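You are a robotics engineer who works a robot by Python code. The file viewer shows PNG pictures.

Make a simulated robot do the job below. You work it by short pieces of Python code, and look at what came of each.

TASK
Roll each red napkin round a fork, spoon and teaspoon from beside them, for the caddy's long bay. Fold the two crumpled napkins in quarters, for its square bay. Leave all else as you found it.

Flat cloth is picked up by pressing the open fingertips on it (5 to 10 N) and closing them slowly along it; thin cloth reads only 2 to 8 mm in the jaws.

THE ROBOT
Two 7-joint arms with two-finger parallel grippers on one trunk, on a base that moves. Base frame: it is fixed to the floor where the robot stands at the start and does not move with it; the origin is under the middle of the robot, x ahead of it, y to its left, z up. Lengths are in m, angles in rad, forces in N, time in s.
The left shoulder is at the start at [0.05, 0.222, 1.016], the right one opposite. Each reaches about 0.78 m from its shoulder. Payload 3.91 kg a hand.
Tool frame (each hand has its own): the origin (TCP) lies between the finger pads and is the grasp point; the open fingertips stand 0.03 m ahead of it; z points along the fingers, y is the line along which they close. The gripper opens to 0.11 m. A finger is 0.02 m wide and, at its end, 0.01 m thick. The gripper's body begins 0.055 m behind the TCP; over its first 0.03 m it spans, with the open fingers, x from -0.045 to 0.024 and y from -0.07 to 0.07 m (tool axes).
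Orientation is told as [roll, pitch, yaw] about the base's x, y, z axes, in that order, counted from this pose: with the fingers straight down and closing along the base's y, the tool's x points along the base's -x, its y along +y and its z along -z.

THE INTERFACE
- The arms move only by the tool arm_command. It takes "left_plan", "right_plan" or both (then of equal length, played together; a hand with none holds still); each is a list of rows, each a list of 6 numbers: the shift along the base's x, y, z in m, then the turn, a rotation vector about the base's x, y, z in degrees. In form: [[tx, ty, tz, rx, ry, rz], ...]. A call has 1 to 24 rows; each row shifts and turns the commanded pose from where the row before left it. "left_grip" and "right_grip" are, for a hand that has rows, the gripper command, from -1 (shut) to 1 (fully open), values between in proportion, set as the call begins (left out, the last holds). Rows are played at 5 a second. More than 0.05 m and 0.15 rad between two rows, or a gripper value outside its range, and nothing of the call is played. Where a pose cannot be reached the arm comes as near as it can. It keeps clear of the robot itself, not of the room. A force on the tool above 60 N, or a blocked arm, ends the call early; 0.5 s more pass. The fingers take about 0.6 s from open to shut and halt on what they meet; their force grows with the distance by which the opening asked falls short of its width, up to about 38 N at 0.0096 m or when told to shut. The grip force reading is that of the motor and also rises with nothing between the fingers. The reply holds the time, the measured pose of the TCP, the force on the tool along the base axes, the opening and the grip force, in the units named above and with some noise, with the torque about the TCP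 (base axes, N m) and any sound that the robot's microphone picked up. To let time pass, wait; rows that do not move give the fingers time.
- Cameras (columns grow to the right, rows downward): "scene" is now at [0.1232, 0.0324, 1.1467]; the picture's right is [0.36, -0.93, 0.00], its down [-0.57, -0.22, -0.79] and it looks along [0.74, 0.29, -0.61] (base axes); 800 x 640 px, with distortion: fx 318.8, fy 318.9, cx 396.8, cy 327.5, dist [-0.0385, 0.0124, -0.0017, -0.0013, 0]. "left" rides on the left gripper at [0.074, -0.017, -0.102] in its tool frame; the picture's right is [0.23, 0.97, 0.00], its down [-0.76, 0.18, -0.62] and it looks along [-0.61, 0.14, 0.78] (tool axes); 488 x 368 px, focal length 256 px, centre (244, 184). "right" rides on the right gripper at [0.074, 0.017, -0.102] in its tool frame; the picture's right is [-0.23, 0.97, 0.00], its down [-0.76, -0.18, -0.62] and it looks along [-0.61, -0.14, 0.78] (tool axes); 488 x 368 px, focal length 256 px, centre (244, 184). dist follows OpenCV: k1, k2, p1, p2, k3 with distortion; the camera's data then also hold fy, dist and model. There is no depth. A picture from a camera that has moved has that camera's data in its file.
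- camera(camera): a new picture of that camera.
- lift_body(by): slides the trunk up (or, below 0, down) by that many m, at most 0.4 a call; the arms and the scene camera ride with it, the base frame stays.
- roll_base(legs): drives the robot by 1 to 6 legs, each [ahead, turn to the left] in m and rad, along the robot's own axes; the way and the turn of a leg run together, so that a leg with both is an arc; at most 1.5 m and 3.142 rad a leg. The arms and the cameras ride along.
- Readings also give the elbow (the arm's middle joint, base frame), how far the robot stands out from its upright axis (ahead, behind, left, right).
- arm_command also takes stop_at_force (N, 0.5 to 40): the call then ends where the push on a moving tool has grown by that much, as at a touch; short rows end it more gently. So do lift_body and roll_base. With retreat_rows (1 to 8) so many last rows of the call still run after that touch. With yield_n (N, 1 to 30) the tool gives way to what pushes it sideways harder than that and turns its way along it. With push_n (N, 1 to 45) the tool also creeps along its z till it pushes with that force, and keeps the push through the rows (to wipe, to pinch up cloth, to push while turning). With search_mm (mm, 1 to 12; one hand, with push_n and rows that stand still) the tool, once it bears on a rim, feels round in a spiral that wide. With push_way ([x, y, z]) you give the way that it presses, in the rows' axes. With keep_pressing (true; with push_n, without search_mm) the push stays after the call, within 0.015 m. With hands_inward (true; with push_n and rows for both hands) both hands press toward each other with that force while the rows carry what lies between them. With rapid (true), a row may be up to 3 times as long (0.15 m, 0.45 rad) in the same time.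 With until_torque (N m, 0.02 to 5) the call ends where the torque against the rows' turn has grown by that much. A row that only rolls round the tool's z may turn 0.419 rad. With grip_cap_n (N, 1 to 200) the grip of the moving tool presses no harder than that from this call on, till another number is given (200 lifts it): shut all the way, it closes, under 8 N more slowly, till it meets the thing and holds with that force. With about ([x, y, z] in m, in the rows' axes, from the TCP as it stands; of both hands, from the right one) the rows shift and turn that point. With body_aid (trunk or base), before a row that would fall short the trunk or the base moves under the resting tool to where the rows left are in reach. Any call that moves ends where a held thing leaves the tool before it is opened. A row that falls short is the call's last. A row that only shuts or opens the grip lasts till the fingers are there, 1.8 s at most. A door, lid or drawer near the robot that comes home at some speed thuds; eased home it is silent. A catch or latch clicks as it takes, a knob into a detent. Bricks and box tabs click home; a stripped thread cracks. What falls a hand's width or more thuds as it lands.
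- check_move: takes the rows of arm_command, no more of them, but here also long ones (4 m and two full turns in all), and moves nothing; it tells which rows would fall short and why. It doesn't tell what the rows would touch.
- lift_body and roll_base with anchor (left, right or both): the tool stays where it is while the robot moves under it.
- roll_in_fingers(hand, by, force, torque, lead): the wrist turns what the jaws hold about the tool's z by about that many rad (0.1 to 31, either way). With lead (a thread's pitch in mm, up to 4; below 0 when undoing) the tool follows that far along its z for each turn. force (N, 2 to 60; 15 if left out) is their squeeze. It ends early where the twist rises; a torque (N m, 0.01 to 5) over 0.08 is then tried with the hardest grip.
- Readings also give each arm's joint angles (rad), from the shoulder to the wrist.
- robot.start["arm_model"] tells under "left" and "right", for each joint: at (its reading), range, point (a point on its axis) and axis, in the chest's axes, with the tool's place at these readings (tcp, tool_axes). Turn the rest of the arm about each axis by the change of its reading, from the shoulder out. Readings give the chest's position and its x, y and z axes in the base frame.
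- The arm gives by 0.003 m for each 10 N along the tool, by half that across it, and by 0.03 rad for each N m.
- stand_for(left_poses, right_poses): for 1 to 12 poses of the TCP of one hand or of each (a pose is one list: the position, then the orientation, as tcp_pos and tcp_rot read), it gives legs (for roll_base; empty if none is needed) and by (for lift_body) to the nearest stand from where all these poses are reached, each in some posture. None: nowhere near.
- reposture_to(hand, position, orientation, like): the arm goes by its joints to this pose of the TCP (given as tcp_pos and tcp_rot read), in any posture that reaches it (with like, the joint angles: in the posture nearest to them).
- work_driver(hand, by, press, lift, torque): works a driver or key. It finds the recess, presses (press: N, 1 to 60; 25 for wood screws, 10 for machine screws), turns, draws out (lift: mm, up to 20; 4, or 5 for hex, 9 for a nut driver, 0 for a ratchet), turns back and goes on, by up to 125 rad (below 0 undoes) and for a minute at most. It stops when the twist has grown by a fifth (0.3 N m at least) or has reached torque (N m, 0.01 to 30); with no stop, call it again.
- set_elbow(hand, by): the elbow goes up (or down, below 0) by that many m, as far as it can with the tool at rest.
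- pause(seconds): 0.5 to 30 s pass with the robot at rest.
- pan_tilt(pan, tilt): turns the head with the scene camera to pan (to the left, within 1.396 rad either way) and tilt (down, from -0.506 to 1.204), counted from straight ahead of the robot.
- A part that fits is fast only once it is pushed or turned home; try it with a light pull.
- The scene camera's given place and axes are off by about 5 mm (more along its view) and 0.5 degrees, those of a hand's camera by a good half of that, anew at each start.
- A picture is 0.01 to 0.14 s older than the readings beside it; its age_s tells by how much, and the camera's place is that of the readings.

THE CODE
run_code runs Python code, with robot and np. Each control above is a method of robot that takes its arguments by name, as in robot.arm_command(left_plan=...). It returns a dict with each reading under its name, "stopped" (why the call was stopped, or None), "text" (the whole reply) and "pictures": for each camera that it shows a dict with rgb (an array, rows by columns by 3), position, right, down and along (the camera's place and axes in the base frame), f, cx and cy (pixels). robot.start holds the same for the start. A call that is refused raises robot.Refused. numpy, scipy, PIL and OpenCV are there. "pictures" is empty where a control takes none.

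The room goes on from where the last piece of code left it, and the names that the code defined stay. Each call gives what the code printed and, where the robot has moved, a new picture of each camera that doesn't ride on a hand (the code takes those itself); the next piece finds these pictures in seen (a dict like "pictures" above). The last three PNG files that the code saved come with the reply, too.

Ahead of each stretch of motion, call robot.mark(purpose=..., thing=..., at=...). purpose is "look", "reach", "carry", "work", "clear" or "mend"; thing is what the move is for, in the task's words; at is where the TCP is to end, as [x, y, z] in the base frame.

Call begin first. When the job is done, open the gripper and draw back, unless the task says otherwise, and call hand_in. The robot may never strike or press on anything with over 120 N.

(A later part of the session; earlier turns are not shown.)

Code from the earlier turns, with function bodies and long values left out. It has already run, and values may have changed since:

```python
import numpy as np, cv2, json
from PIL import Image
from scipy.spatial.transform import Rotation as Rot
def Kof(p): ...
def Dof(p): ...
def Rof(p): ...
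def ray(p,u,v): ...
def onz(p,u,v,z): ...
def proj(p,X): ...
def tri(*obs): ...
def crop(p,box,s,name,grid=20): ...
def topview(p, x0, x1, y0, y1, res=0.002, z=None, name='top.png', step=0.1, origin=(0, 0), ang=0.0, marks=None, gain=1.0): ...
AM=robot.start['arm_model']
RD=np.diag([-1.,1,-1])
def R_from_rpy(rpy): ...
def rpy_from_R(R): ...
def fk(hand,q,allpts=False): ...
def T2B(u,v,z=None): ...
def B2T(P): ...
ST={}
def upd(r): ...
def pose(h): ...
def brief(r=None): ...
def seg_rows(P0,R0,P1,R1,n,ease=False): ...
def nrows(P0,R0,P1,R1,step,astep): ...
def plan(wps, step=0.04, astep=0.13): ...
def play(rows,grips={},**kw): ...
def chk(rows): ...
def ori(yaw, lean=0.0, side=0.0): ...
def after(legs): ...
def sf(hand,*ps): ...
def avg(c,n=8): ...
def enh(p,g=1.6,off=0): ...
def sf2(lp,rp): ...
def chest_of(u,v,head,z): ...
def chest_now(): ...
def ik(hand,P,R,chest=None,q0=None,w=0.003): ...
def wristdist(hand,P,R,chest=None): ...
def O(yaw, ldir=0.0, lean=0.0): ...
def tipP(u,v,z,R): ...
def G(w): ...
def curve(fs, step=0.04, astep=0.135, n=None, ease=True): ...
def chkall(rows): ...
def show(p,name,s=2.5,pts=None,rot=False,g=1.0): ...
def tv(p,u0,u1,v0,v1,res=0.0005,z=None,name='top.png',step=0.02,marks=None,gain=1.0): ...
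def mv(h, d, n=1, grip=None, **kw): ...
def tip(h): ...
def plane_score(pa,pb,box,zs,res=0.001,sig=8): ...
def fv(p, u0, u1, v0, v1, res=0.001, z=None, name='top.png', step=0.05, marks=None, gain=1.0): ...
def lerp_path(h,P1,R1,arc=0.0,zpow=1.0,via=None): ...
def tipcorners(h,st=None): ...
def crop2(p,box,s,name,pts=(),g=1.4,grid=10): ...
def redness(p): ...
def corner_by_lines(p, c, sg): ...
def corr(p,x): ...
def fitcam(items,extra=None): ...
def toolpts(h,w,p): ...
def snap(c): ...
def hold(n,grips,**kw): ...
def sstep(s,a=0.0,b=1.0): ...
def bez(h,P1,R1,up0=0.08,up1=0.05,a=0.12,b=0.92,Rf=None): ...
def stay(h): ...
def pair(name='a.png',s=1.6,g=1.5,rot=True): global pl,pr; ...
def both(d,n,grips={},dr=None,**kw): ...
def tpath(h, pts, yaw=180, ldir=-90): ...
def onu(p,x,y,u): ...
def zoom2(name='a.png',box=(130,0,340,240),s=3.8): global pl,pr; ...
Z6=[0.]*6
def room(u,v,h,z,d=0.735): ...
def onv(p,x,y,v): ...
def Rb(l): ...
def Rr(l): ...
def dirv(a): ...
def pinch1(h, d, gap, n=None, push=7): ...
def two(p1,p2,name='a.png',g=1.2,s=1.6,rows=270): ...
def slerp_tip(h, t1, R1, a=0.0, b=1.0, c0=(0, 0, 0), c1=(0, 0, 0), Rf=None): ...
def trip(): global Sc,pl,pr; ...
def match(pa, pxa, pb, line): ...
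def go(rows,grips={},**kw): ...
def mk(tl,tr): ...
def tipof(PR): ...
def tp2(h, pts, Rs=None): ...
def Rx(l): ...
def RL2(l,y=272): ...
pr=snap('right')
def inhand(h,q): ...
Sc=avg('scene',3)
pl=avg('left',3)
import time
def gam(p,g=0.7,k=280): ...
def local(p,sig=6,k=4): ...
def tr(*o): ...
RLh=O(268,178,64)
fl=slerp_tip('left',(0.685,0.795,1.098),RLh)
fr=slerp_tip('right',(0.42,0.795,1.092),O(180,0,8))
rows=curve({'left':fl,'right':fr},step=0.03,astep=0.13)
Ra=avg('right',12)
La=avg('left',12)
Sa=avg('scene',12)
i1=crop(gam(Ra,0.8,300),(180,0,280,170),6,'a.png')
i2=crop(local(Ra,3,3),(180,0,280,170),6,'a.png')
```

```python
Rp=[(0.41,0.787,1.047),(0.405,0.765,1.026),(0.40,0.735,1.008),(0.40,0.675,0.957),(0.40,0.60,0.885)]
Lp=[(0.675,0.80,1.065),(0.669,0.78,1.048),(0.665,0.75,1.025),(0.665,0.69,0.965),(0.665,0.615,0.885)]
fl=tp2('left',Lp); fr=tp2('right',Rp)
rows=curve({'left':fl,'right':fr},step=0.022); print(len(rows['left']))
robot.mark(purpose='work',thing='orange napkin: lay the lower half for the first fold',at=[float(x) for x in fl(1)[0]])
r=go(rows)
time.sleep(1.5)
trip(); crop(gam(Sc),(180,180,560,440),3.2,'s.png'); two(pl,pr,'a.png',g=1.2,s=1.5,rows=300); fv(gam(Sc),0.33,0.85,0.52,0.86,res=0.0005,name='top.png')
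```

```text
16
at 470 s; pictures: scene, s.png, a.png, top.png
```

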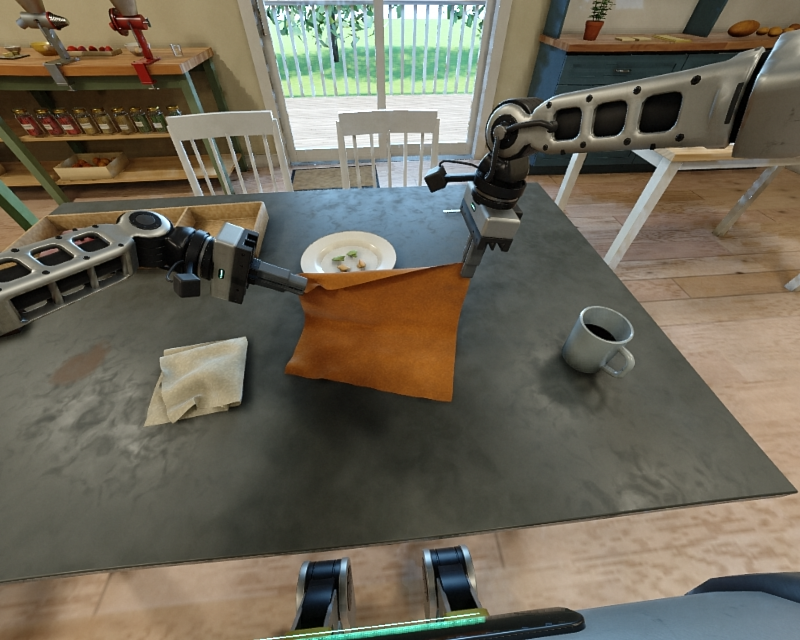

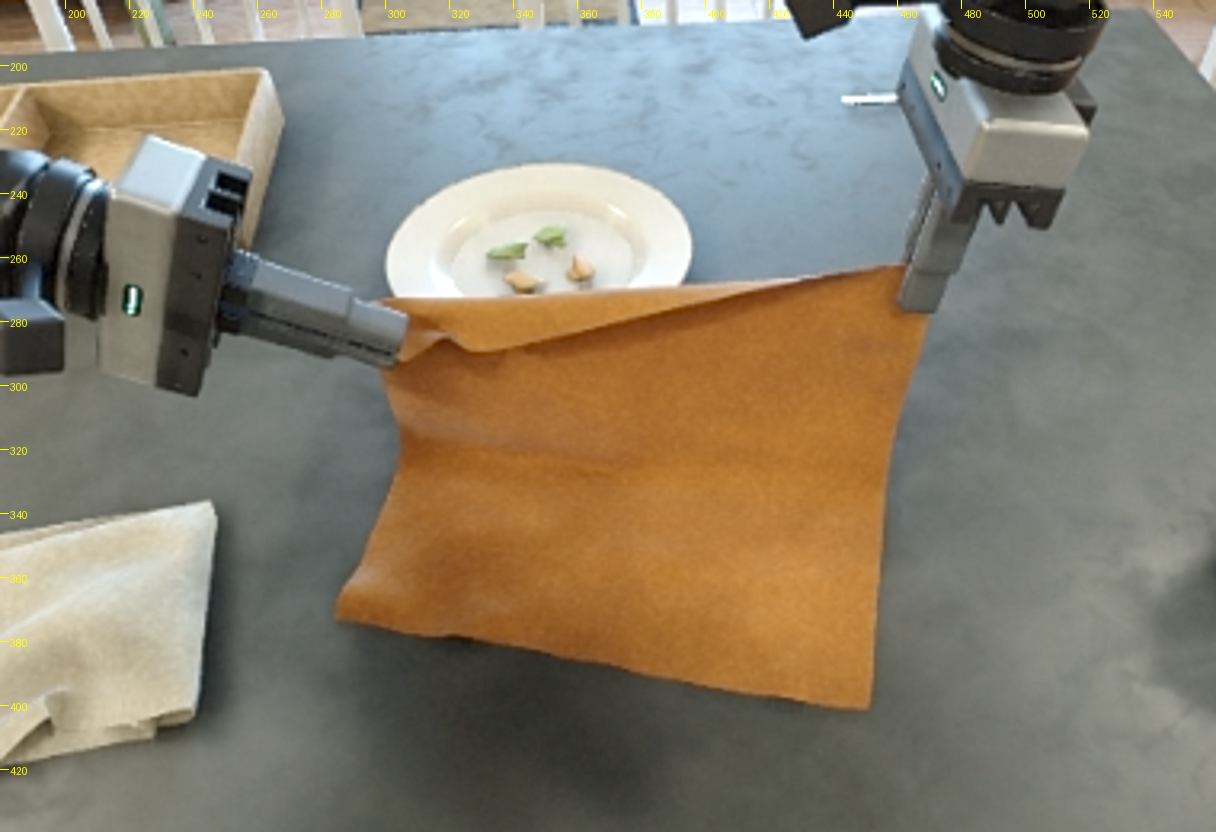

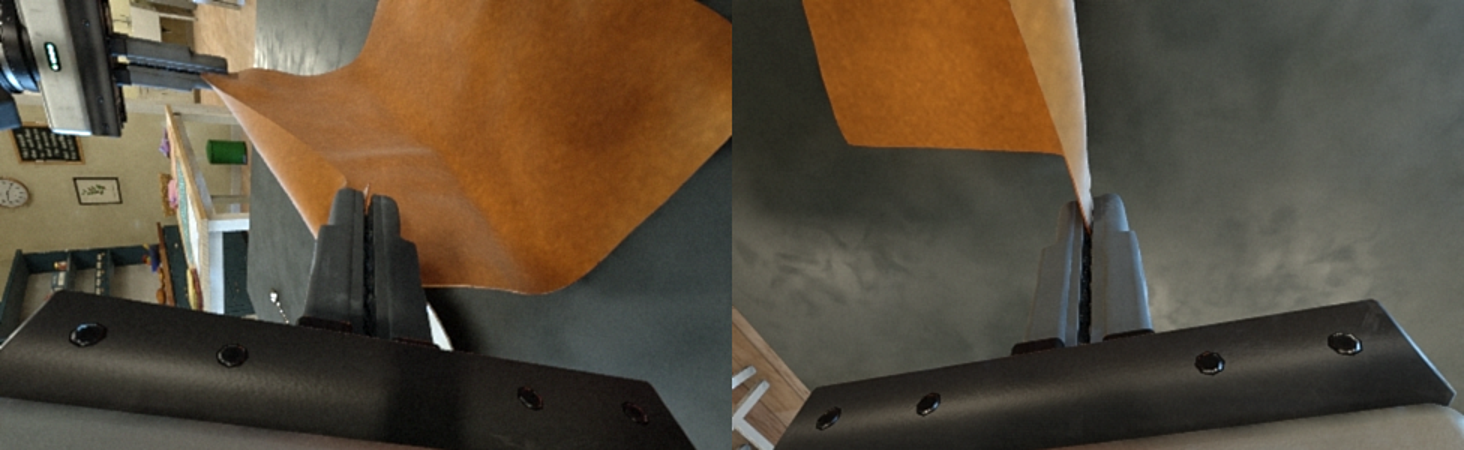

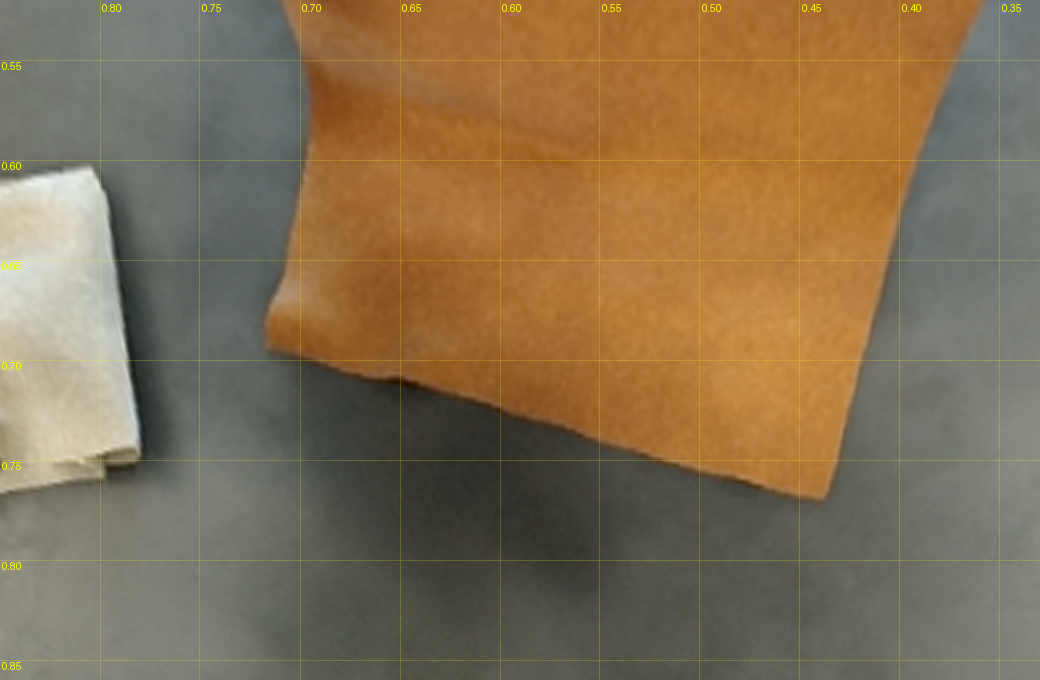

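```python
def Rz(a): return Rot.from_euler('z',a,degrees=True).as_matrix()
R0=O(180,0,8)
Rp=[(0.416,0.668,0.866),(0.431,0.712,0.826),(0.440,0.737,0.795),(0.443,0.747,0.7785)]
Lp=[(0.668,0.62,0.858),(0.688,0.648,0.825),(0.702,0.673,0.797),(0.708,0.687,0.779)]
fr=tp2('right',Rp,[Rz(y)@Rx(l)@R0 for y,l in [(-6,12),(-11,24),(-14,33),(-15,41)]])
fl=tp2('left',Lp,[O(255,168,55),O(241,156,46),O(231,146,41),O(225,140,38)])
for s in np.linspace(0,1,9):
    P,R=fl(s); c=[B2T(P+R@np.array([x,y,-0.055])) for x in(-.045,.024) for y in(-.07,.07)]; c=np.array(c); print(tipof((P,R)).round(3),c[c[:,2].argmin()].round(3),round(float(np.linalg.norm(tipof(fl(s))-tipof(fr(s)))),3))
rows=curve({'left':fl,'right':fr},step=0.02,astep=0.09); print(len(rows['left']))
robot.mark(purpose='work',thing='orange napkin: first fold',at=[float(x) for x in fr(1)[0]])
r=go(rows); brief()
time.sleep(1.0)
trip(); crop(gam(Sc),(180,240,560,460),3.2,'s.png'); two(pl,pr,'a.png',g=1.4,s=1.5,rows=300); fv(gam(Sc),0.33,0.85,0.50,0.84,res=0.0005,name='top.png')
```

```text
[0.665 0.614 0.884] [0.771 0.566 0.859] 0.266
[0.666 0.616 0.872] [0.777 0.625 0.854] 0.259
[0.668 0.62  0.858] [0.78  0.617 0.848] 0.257
[0.677 0.632 0.842] [0.788 0.616 0.84 ] 0.26
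[0.688 0.648 0.825] [0.797 0.619 0.832] 0.265
[0.696 0.662 0.81 ] [0.801 0.624 0.822] 0.268
[0.702 0.673 0.797] [0.803 0.626 0.814] 0.27
[0.706 0.681 0.787] [0.804 0.63  0.807] 0.271
[0.708 0.687 0.779] [0.803 0.631 0.802] 0.272
13
L T [0.7222 0.6757 0.8029] z [-0.47  0.4  -0.78] y [ 0.54 -0.57 -0.62] F [3.2, 0.5, -1.1] w 0.0017 g 37.4 q [1.3, 0.62, -1.67, 1.17, 2.13, -1.4, -0.39]
R T [0.4442 0.7676 0.8016] z [-0.03 -0.66 -0.75] y [-0.2  -0.73  0.66] F [-0.9, 0.7, -0.1] w 0.0017 g 38.1 q [1.53, 0.48, -2.3, 2.3, -2.78, 1.48, 0.84]
base T [0.562 1.131] -1.56 chest z 1.1152 t 473.2
  > left joints allow a turn about the tool's z of: [2.618, -3.665]
  > right joints allow a turn about the tool's z of: [2.269, -4.189]
  > stops so far: 2
at 473 s; pictures: scene, s.png, a.png, top.png
```

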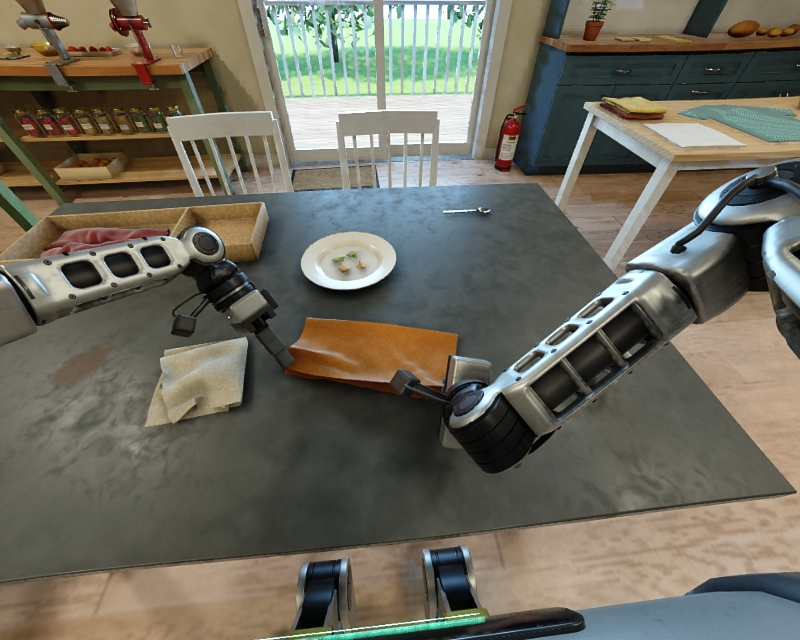

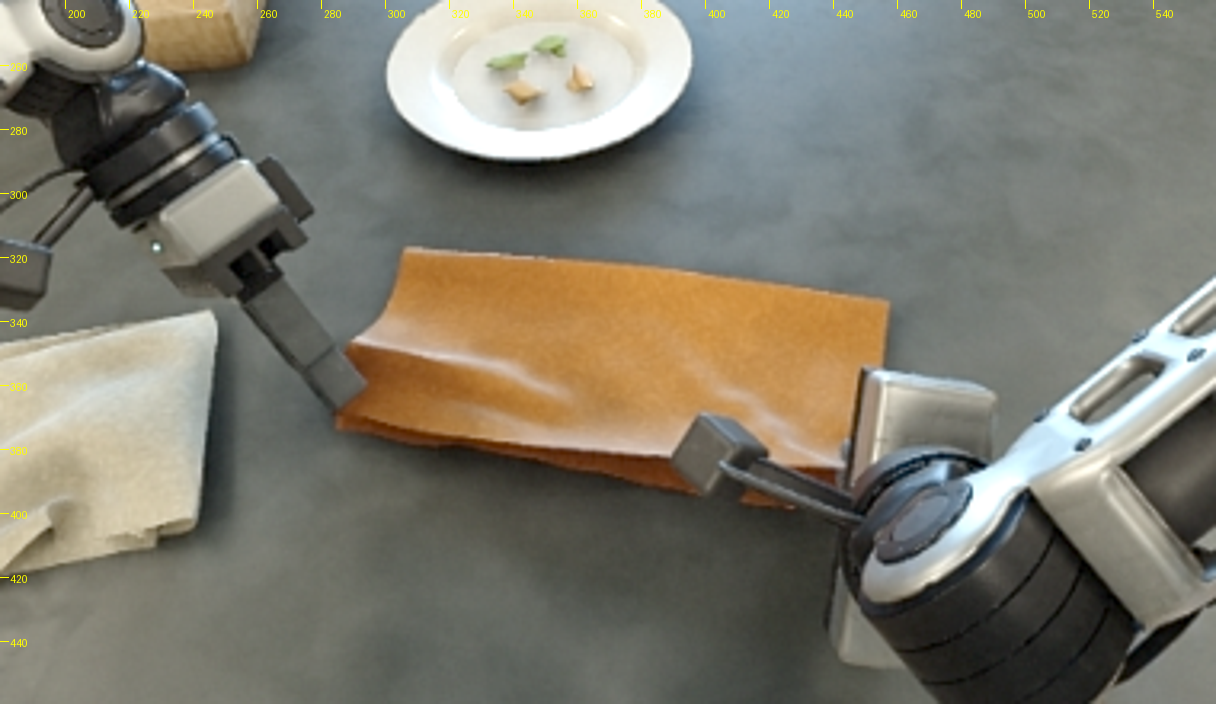

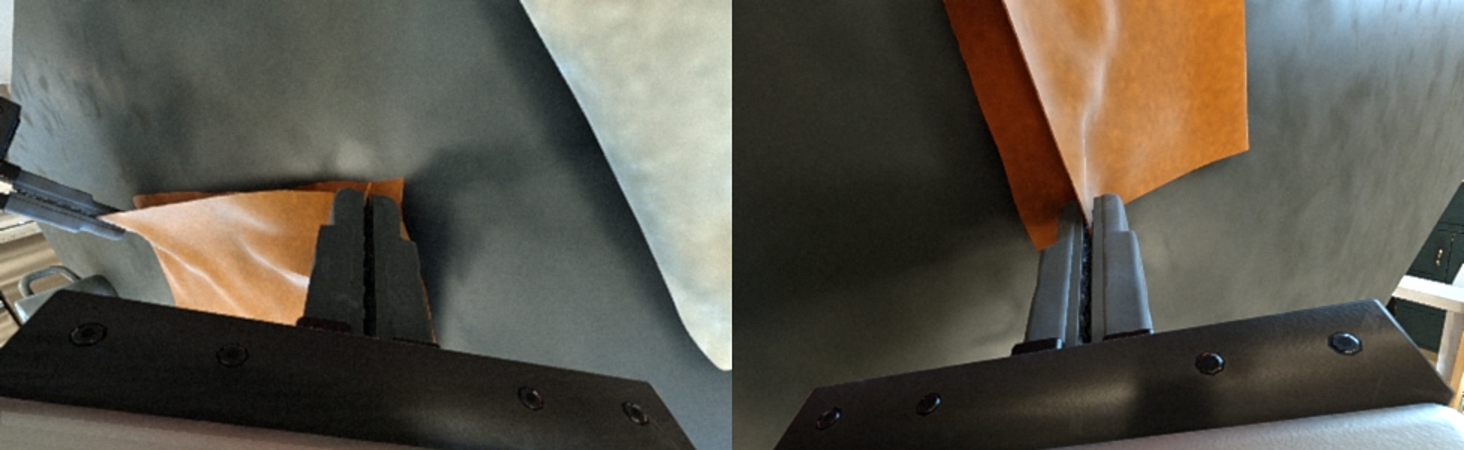

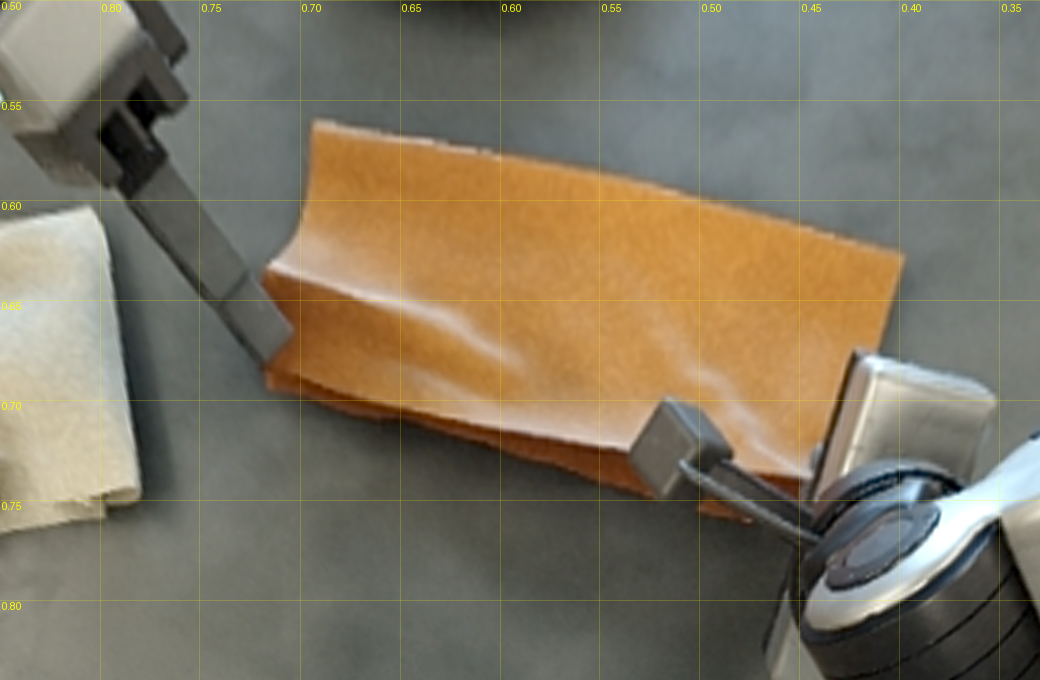

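```python
e1=np.array([0.965,-0.263,0]); e2=np.array([0.263,0.965,0]); up=np.array([0,0,1.])
robot.mark(purpose='clear',thing='orange napkin after the first fold',at=[float(x) for x in tipP(*(tip('right')+0.03*e2+0.012*up),pose('right')[1])])
tl=tip('left'); trr=tip('right'); RLn=pose('left')[1]; RRn=pose('right')[1]
RP=O(75,-105,33)
fl=tp2('left',[tl+np.array([0.022,0.022,0.002]),tl+np.array([0.045,0.04,0.035]),(0.82,0.76,0.90),(0.91,0.80,0.99),(0.93,0.81,1.01)],[RLn,RLn,O(222,140,30),O(215,140,15),O(212,140,12)])
fr=tp2('right',[trr+0.028*e2+0.010*up,trr+0.042*e2+0.045*up,(0.485,0.765,0.865),(0.535,0.71,0.875),(0.563,0.675,0.865)],[RRn,RRn,O(138,-105,38),O(100,-105,35),RP])
rows=curve({'left':fl,'right':fr},step=0.035,astep=0.13); print(len(rows['left']))
rows={h:[Z6]*2+rows[h] for h in rows}
# slow first part
a=curve({'left':lambda s:fl(0.2*s),'right':lambda s:fr(0.2*s)},n=3,ease=False)
print(chkall(rows))
```

```text
16
every row is in reach
at 473 s; pictures: scene
```

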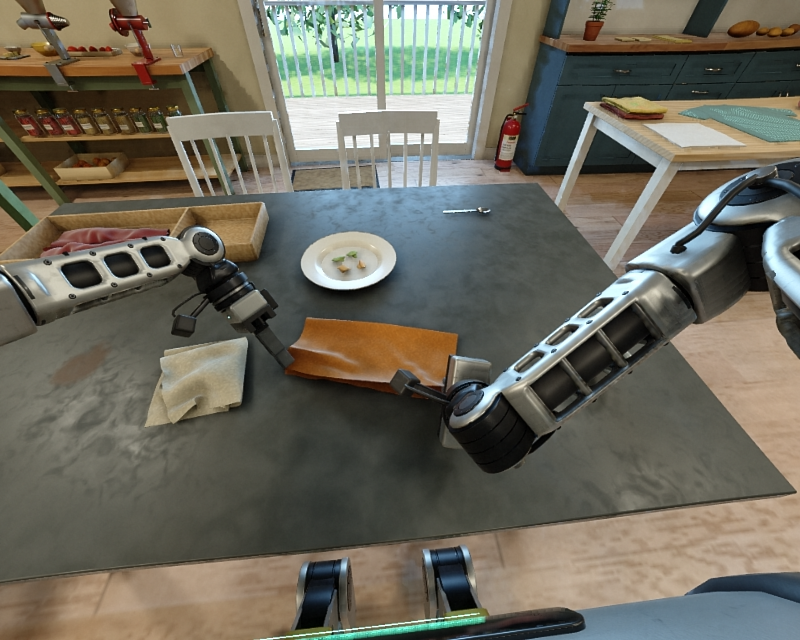

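```python
def chain(parts):
    # parts: list of (fs, kwargs); rows that follow on each other
    keep={k:ST[k] for k in ST}; out={}
    for fs,kw in parts:
        rr=curve(fs,**kw)
        for h in fs:
            out.setdefault(h,[]).extend(rr[h]); P,R=fs[h](1)
            ST[h+'_tcp_pos']=list(P); ST[h+'_tcp_rot']=rpy_of(R)
    ST.update(keep); return out
def rpy_of(R): return list(Rot.from_matrix(R@RD.T).as_euler('xyz'))
assert np.allclose(R_from_rpy(rpy_of(RP)),RP,atol=1e-6)
rows=chain([({'left':lambda s:fl(0.2*s),'right':lambda s:fr(0.2*s)},dict(n=3,ease=False)),({'left':lambda s:fl(0.2+0.8*s),'right':lambda s:fr(0.2+0.8*s)},dict(step=0.035,astep=0.13))])
rows={h:[Z6]*2+rows[h] for h in rows}
k=7
r=go({h:rows[h][:k] for h in rows},{'left':G(0.018),'right':G(0.018)})
robot.mark(purpose='reach',thing='middle of the folded orange napkin',at=[float(x) for x in tipP(0.56,0.655,0.768,RP)])
r=go({h:rows[h][k:] for h in rows},{'right':G(0.05)})
brief(); time.sleep(0.5)
trip(); crop(gam(Sc),(130,240,560,460),2.9,'s.png'); show(gam(pr),'a.png',2.2); fv(gam(pr),0.35,0.78,0.52,0.82,res=0.0004,z=0.764,name='top.png')
```

```text
L T [0.9345 0.8063 1.04  ] z [-0.16  0.13 -0.98] y [ 0.51 -0.84 -0.19] F [2.0, 0.5, -3.0] w 0.0177 g 0.0 q [1.79, 1.44, -1.43, 1.93, 1.94, -1.93, -0.44]
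R T [0.5674 0.6909 0.8898] z [-0.14 -0.53 -0.84] y [-0.97  0.26  0.  ] F [-0.5, 0.3, 2.0] w 0.0497 g 0.0 q [1.41, 0.19, -1.64, 1.83, -2.29, 1.72, 1.89]
base T [0.562 1.131] -1.56 chest z 1.1159 t 478.4
  > left joints allow a turn about the tool's z of: [2.443, -3.316]
  > right joints allow a turn about the tool's z of: [1.571, -5.236]
  > stops so far: 2
at 478 s; pictures: scene, s.png, a.png, top.png
```

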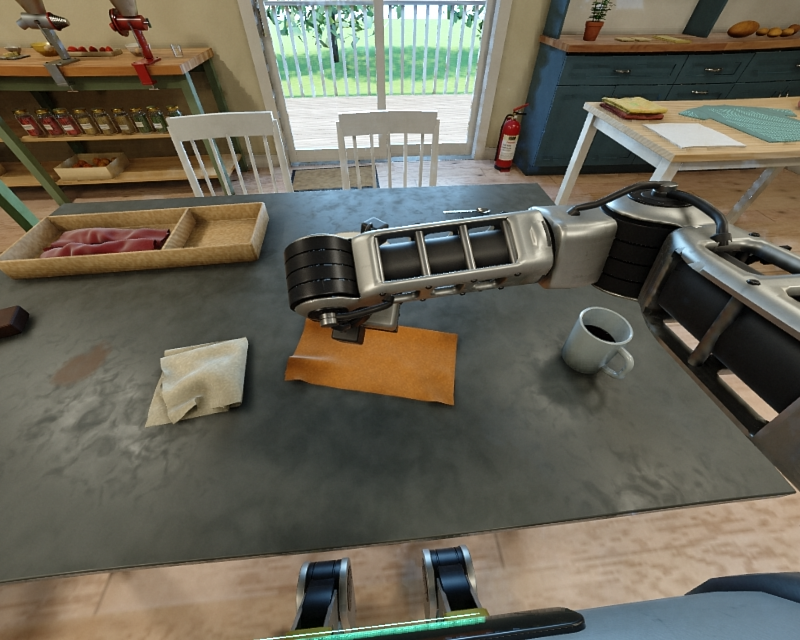

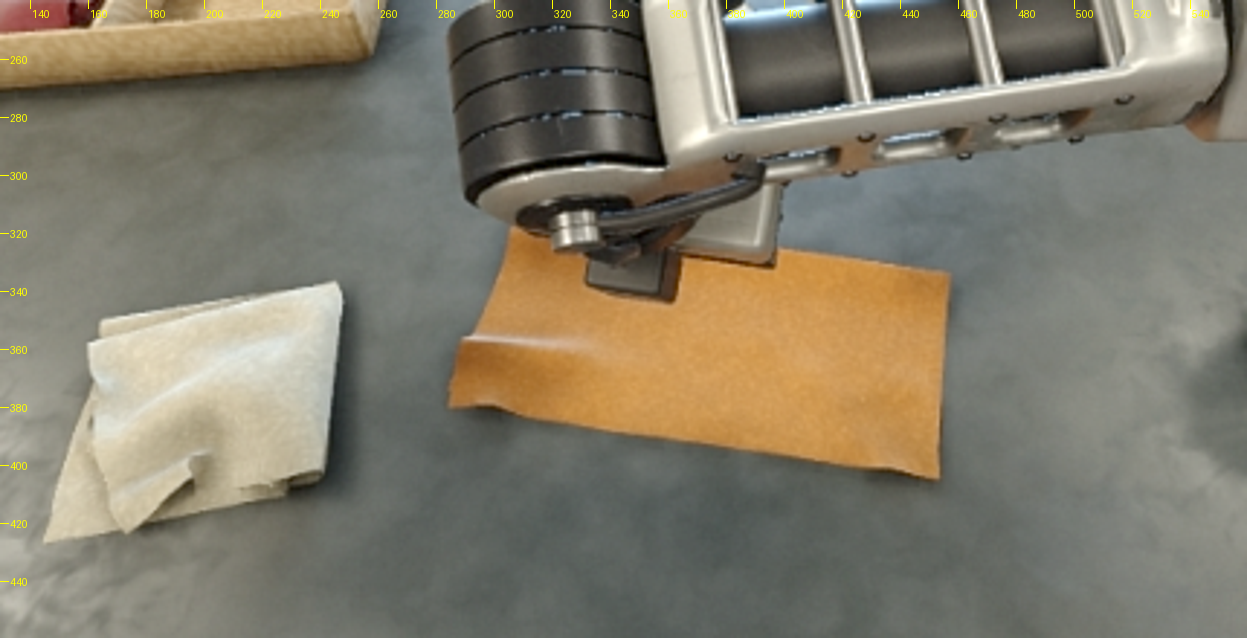

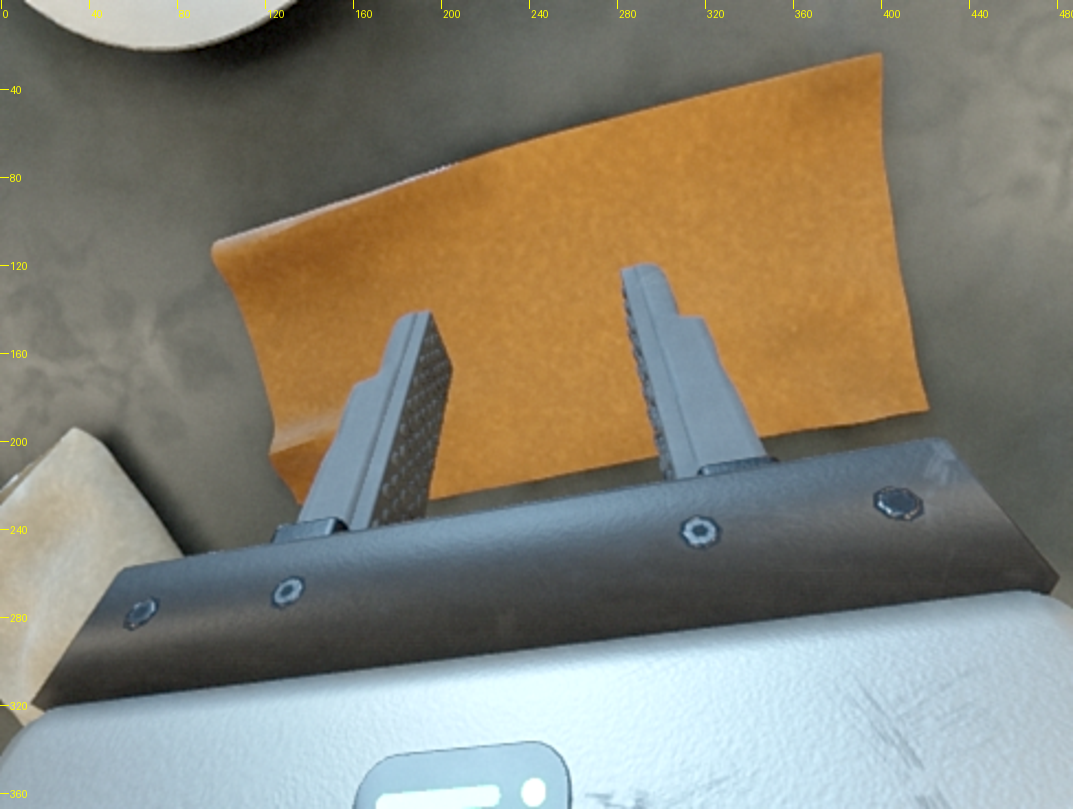

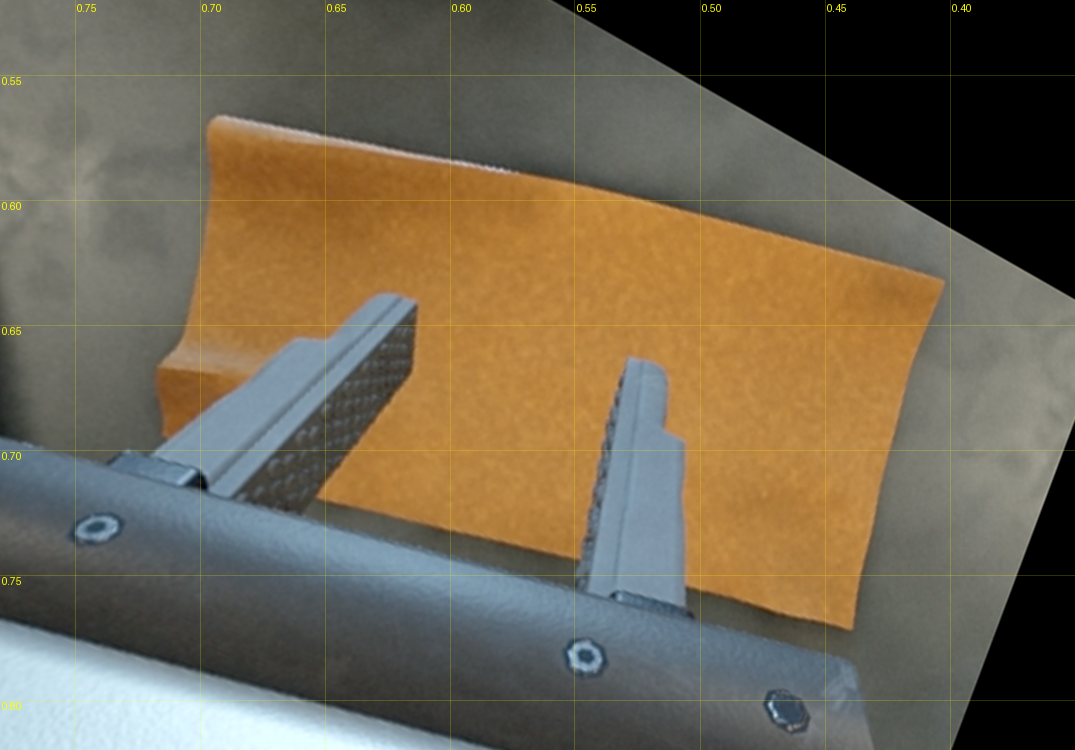

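```python
def sol(h,t,R,ch,q0):
    P=tipP(*t,R); q,e=ik(h,P,R,ch,q0); _,_,pts,_=fk(h,q,True); el=B2T(ch[0]+ch[1]@pts[3])
    return q,e,wristdist(h,P,R,ch),el
q0=np.array(ST['right_joint angles'])
for su in (0.75,0.82,0.88):
  for cz in (1.02,1.06,1.11):
    ch=chest_of(su,1.172,0,cz)
    print(su,cz,[round(wristdist('right',tipP(*t,Rr(33)),Rr(33),ch),3) for t in [(0.82,0.275,0.96),(0.88,0.275,0.90),(1.005,0.28,0.777),(0.86,0.275,0.785)]])
RW=O(97.8,-82.2,33)
for su in (0.62,0.70,0.82,0.88):
  for cz in (1.06,1.12,1.22):
    ch=chest_of(su,1.172,0,cz)
    best=[]
    for s in ([0.2,1.2,-1.2,2.0,0,1,0],[-0.5,1.0,-0.5,2.0,-1,1,1],[0.5,1.4,-1.8,2.0,1,1,-1],[-0.8,0.6,0,2.0,1.5,1,-1]):
        q,e,w,el=sol('right',(0.80,0.68,0.768),RW,ch,np.array(s)); best.append((round(e,4),q.round(2).tolist(),round(w,3),el.round(2).tolist()))
    print(su,cz,min(best))
print(AM['right']['range'])
```

```text
0.75 1.02 [0.569, 0.564, 0.588, 0.56]
0.75 1.06 [0.562, 0.561, 0.594, 0.565]
0.75 1.11 [0.557, 0.561, 0.604, 0.575]
0.82 1.02 [0.572, 0.559, 0.568, 0.558]
0.82 1.06 [0.564, 0.556, 0.574, 0.563]
0.82 1.11 [0.559, 0.556, 0.584, 0.573]
0.88 1.02 [0.581, 0.562, 0.558, 0.563]
0.88 1.06 [0.573, 0.559, 0.563, 0.568]
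0.88 1.11 [0.568, 0.559, 0.574, 0.578]
0.62 1.06 (0.0086, [-1.12, 0.87, 0.78, 2.48, 0.5, -1.67, -1.38], 0.218, [0.51, 0.71, 0.97])
0.62 1.12 (0.0001, [-1.12, 0.91, 0.53, 2.39, 0.32, -1.52, -1.24], 0.253, [0.52, 0.71, 1.03])
0.62 1.22 (0.0002, [0.15, 1.5, -1.31, 2.09, 0.28, -1.2, -0.46], 0.328, [0.68, 0.65, 1.18])
0.7 1.06 (0.0358, [-1.12, 0.39, 0.94, 2.48, 0.5, -1.51, -1.87], 0.189, [0.51, 0.82, 0.93])
0.7 1.12 (0.0002, [-0.04, 1.93, -1.38, 2.48, 0.09, -1.12, -0.17], 0.228, [0.76, 0.66, 1.21])
0.7 1.22 (0.0002, [-0.02, 1.57, -1.42, 2.17, 0.03, -1.17, -0.2], 0.309, [0.75, 0.65, 1.2])
0.82 1.06 (0.0196, [0.44, 2.33, -2.29, 2.48, -0.64, -0.81, -0.02], 0.205, [0.77, 0.72, 1.23])
0.82 1.12 (0.0002, [-1.12, 1.91, -1.04, 2.43, 2.67, 1.36, -2.62], 0.242, [0.95, 0.66, 1.15])
0.82 1.22 (0.0002, [-0.26, 1.53, -1.62, 2.13, -0.35, -1.23, 0.19], 0.319, [0.86, 0.65, 1.19])
0.88 1.06 (0.0001, [-1.12, 1.89, -1.42, 2.45, 2.35, 1.54, -2.46], 0.236, [1.0, 0.66, 1.09])
0.88 1.12 (0.0001, [-1.12, 1.74, -1.2, 2.33, 2.49, 1.43, -2.6], 0.269, [0.96, 0.65, 1.13])
0.88 1.22 (0.0002, [-1.12, 1.43, -0.9, 2.04, 2.61, 1.24, -2.88], 0.34, [0.88, 0.66, 1.18])
[[-1.15192, 2.96706], [-0.40143, 2.56563], [-2.56563, 2.56563], [0.03491, 2.51327], [-2.86234, 2.86234], [-2.00713, 2.00713], [-3.00197, 3.00197]]
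at 478 s; pictures: none, as the robot has not moved
```

```python
RP=O(77,-103,33)
fr=slerp_tip('right',(0.5625,0.669,0.7715),RP,b=0.7,c1=(0,0,0.03))
r=go(curve({'right':fr},step=0.025),{'right':G(0.045)})
print(tip('right'),ST['right_ft_force'])
robot.mark(purpose='work',thing='orange napkin: pinch up the middle for the second fold',at=[float(x) for x in tipP(0.5625,0.669,0.768,RP)])
r=pinch1('right',np.zeros(3),0.045)
brief(); print(tip('right'))
trip(); show(gam(pr),'a.png',2.2); crop(gam(Sc),(230,260,520,460),4,'s.png')
```

```text
[0.56226983 0.66941548 0.77114087] [2.4, -0.2, 2.4]
L T [0.9343 0.8066 1.0401] z [-0.16  0.13 -0.98] y [ 0.51 -0.84 -0.19] F [1.5, 0.2, -3.1] w 0.0177 g 0.0 q [1.79, 1.44, -1.43, 1.92, 1.95, -1.93, -0.44]
R T [0.566  0.6852 0.7919] z [-0.13 -0.53 -0.84] y [-0.97  0.23  0.  ] F [0.0, 2.3, 6.9] w 0.0 g 0.8 q [1.27, 0.17, -1.8, 1.7, -2.47, 1.52, 1.91]
base T [0.562 1.131] -1.56 chest z 1.1147 t 485.4
  > left_mean force: [1.46, 0.25, -3.13]
  > right_mean force: [0.33, 1.98, 5.44]
  > right joints allow a turn about the tool's z of: [1.396, -5.411]
  > stops so far: 2
[0.5621942  0.66922741 0.76680643]
at 485 s; pictures: scene, a.png, s.png
```

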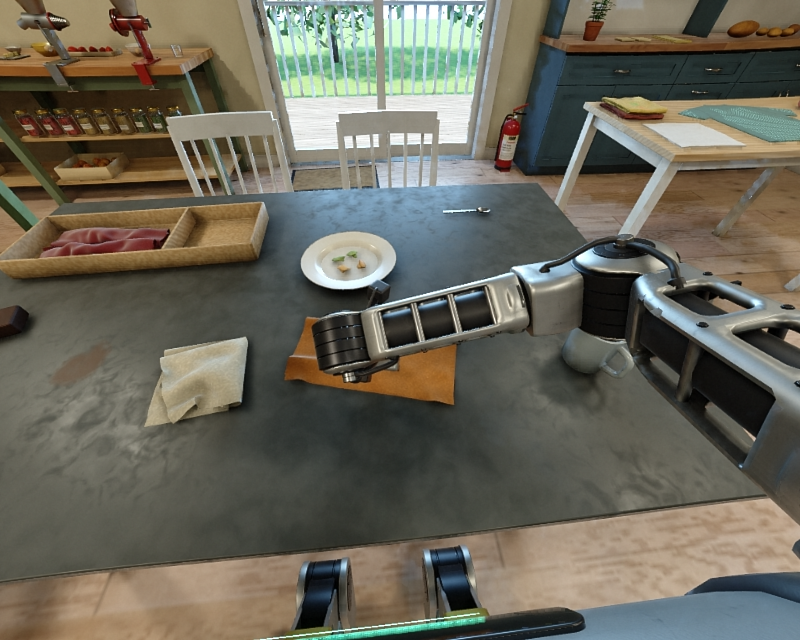

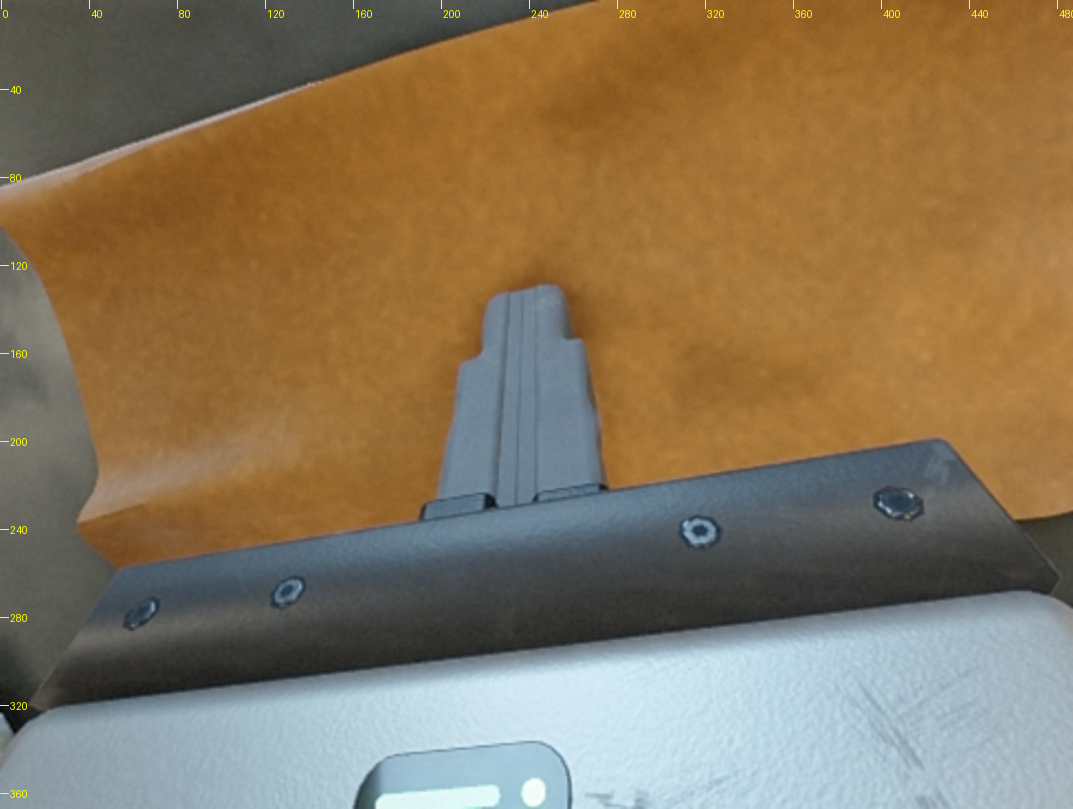

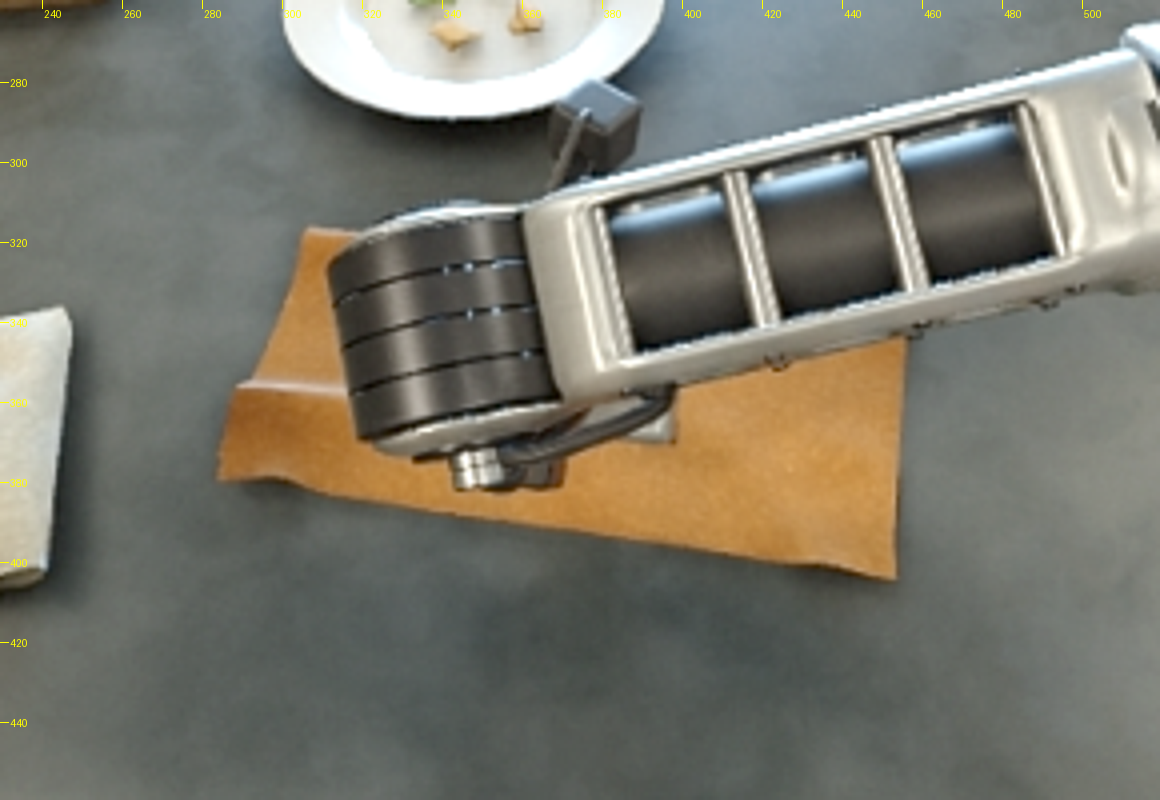

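```python
RV=O(77,-103,0)
robot.mark(purpose='mend',thing='orange napkin: pinch up the middle with flat fingertips',at=[float(x) for x in tipP(0.5622,0.667,0.7635,RV)])
r=mv('right',(0,0,0.008),1)
fr=slerp_tip('right',(0.5622,0.667,0.7645),RV,b=0.85,c0=(0,0,0.012),c1=(0,0,0.018))
r=go(curve({'right':fr},astep=0.11),{'right':G(0.058)},grip_cap_n=200)
print(tip('right'),ST['right_ft_force'],ST['right_width'])
r=play({'right':[Z6]*3},push_n=8,push_way=[0,0,-1]); print(tip('right'),ST['right_ft_force'])
r=play({'right':[Z6]*10},{'right':G(0.018)},push_n=8,push_way=[0,0,-1],grip_cap_n=7.5)
brief(); print(tip('right'))
trip(); show(gam(pr),'a.png',2.2); crop(gam(Sc),(230,260,520,460),4,'s.png')
```

```text
[0.56227642 0.66750652 0.76420024] [-0.1, 0.4, 0.7] 0.0582
[0.56197166 0.66686755 0.76150019] [-0.6, 0.6, 8.8]
L T [0.9343 0.8066 1.0401] z [-0.16  0.13 -0.98] y [ 0.51 -0.84 -0.19] F [0.8, 0.2, -2.9] w 0.0177 g 0.1 q [1.79, 1.44, -1.43, 1.92, 1.95, -1.93, -0.44]
R T [0.5622 0.6667 0.7915] z [ 0.   -0.01 -1.  ] y [-0.97  0.23 -0.  ] F [-0.1, -0.5, 7.7] w 0.0168 g 0.8 q [1.24, 0.19, -1.55, 1.33, -1.88, 1.45, 1.4]
base T [0.562 1.131] -1.56 chest z 1.1147 t 493.6
  > left_mean force: [0.9, 0.24, -2.91]
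  > right_mean force: [-0.12, -0.71, 7.67]
  > right joints allow a turn about the tool's z of: [2.094, -4.363]
  > stops so far: 2
[0.56226642 0.66653585 0.76150061]
at 494 s; pictures: scene, a.png, s.png
```

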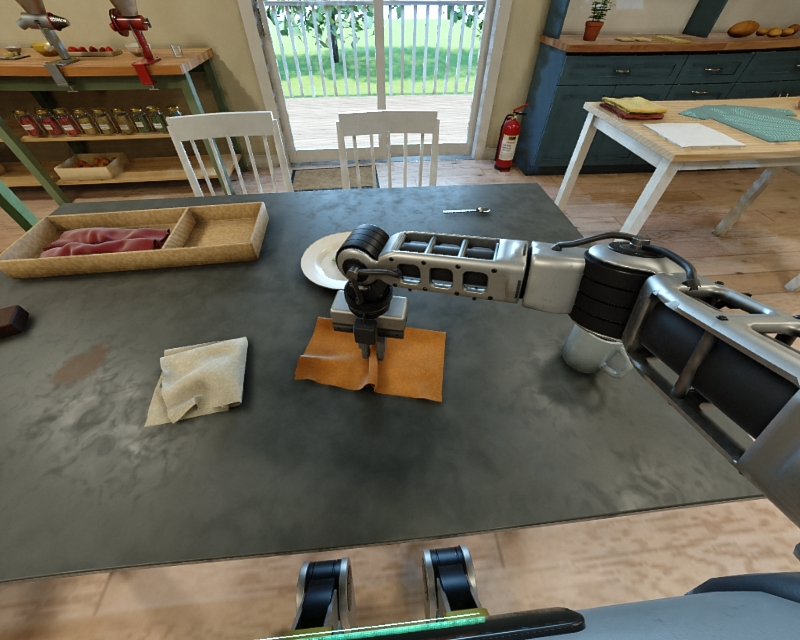

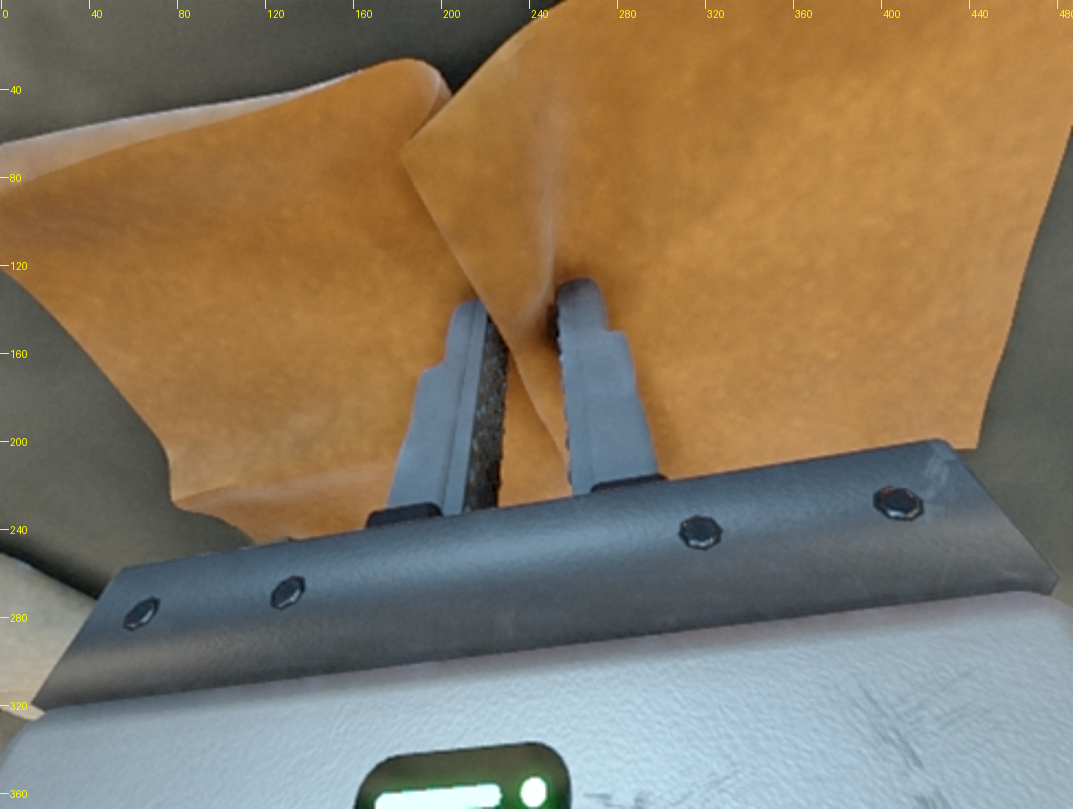

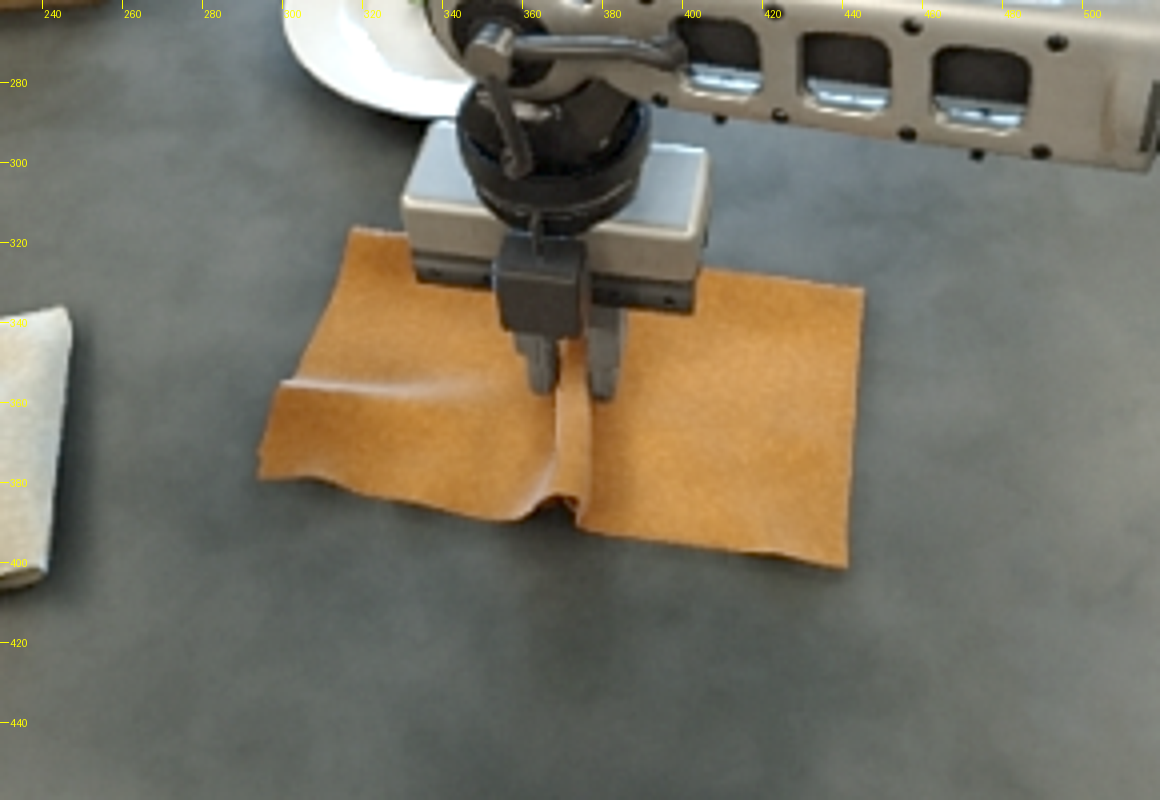

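```python
t0=tip('right'); ee2=dirv(77); piv=t0+0.01*ee2
def fr(s):
    l=32*s; R=O(77,-103,l); a=np.radians(l)
    t=piv-0.01*np.cos(a)*ee2+np.array([0,0,0.01*np.sin(a)+0.0012*min(1,3*s)])
    return tipP(*t,R),R
robot.mark(purpose='work',thing='orange napkin: close on the middle ridge',at=[float(x) for x in fr(1)[0]])
r=go(curve({'right':fr},astep=0.12)); print(tip('right'),ST['right_ft_force'])
p0=snap('right')
r=hold(4,{'right':-1},grip_cap_n=30)
brief(); print(tip('right'))
trip(); two(gam(p0),gam(pr),'a.png',g=1,s=1.5,rows=280); crop(gam(Sc),(230,260,520,460),4,'s.png')
```

```text
[0.56301379 0.66805348 0.76666642] [-0.1, -1.8, 7.8]
L T [0.9343 0.8066 1.0401] z [-0.16  0.13 -0.98] y [ 0.51 -0.84 -0.19] F [1.0, 0.0, -2.6] w 0.0177 g 0.2 q [1.79, 1.44, -1.43, 1.92, 1.95, -1.93, -0.44]
R T [0.566  0.6835 0.7921] z [-0.11 -0.52 -0.85] y [-0.98  0.22 -0.  ] F [-0.5, 0.9, 7.2] w 0.0027 g 30.1 q [1.26, 0.18, -1.78, 1.69, -2.46, 1.51, 1.88]
base T [0.562 1.131] -1.56 chest z 1.1147 t 496.5
  > left_mean force: [0.97, 0.02, -2.62]
  > right_mean force: [-0.26, 0.19, 7.05]
  > right joints allow a turn about the tool's z of: [1.396, -5.411]
  > stops so far: 2
[0.56266078 0.66789931 0.76668255]
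at 497 s; pictures: scene, a.png, s.png
```

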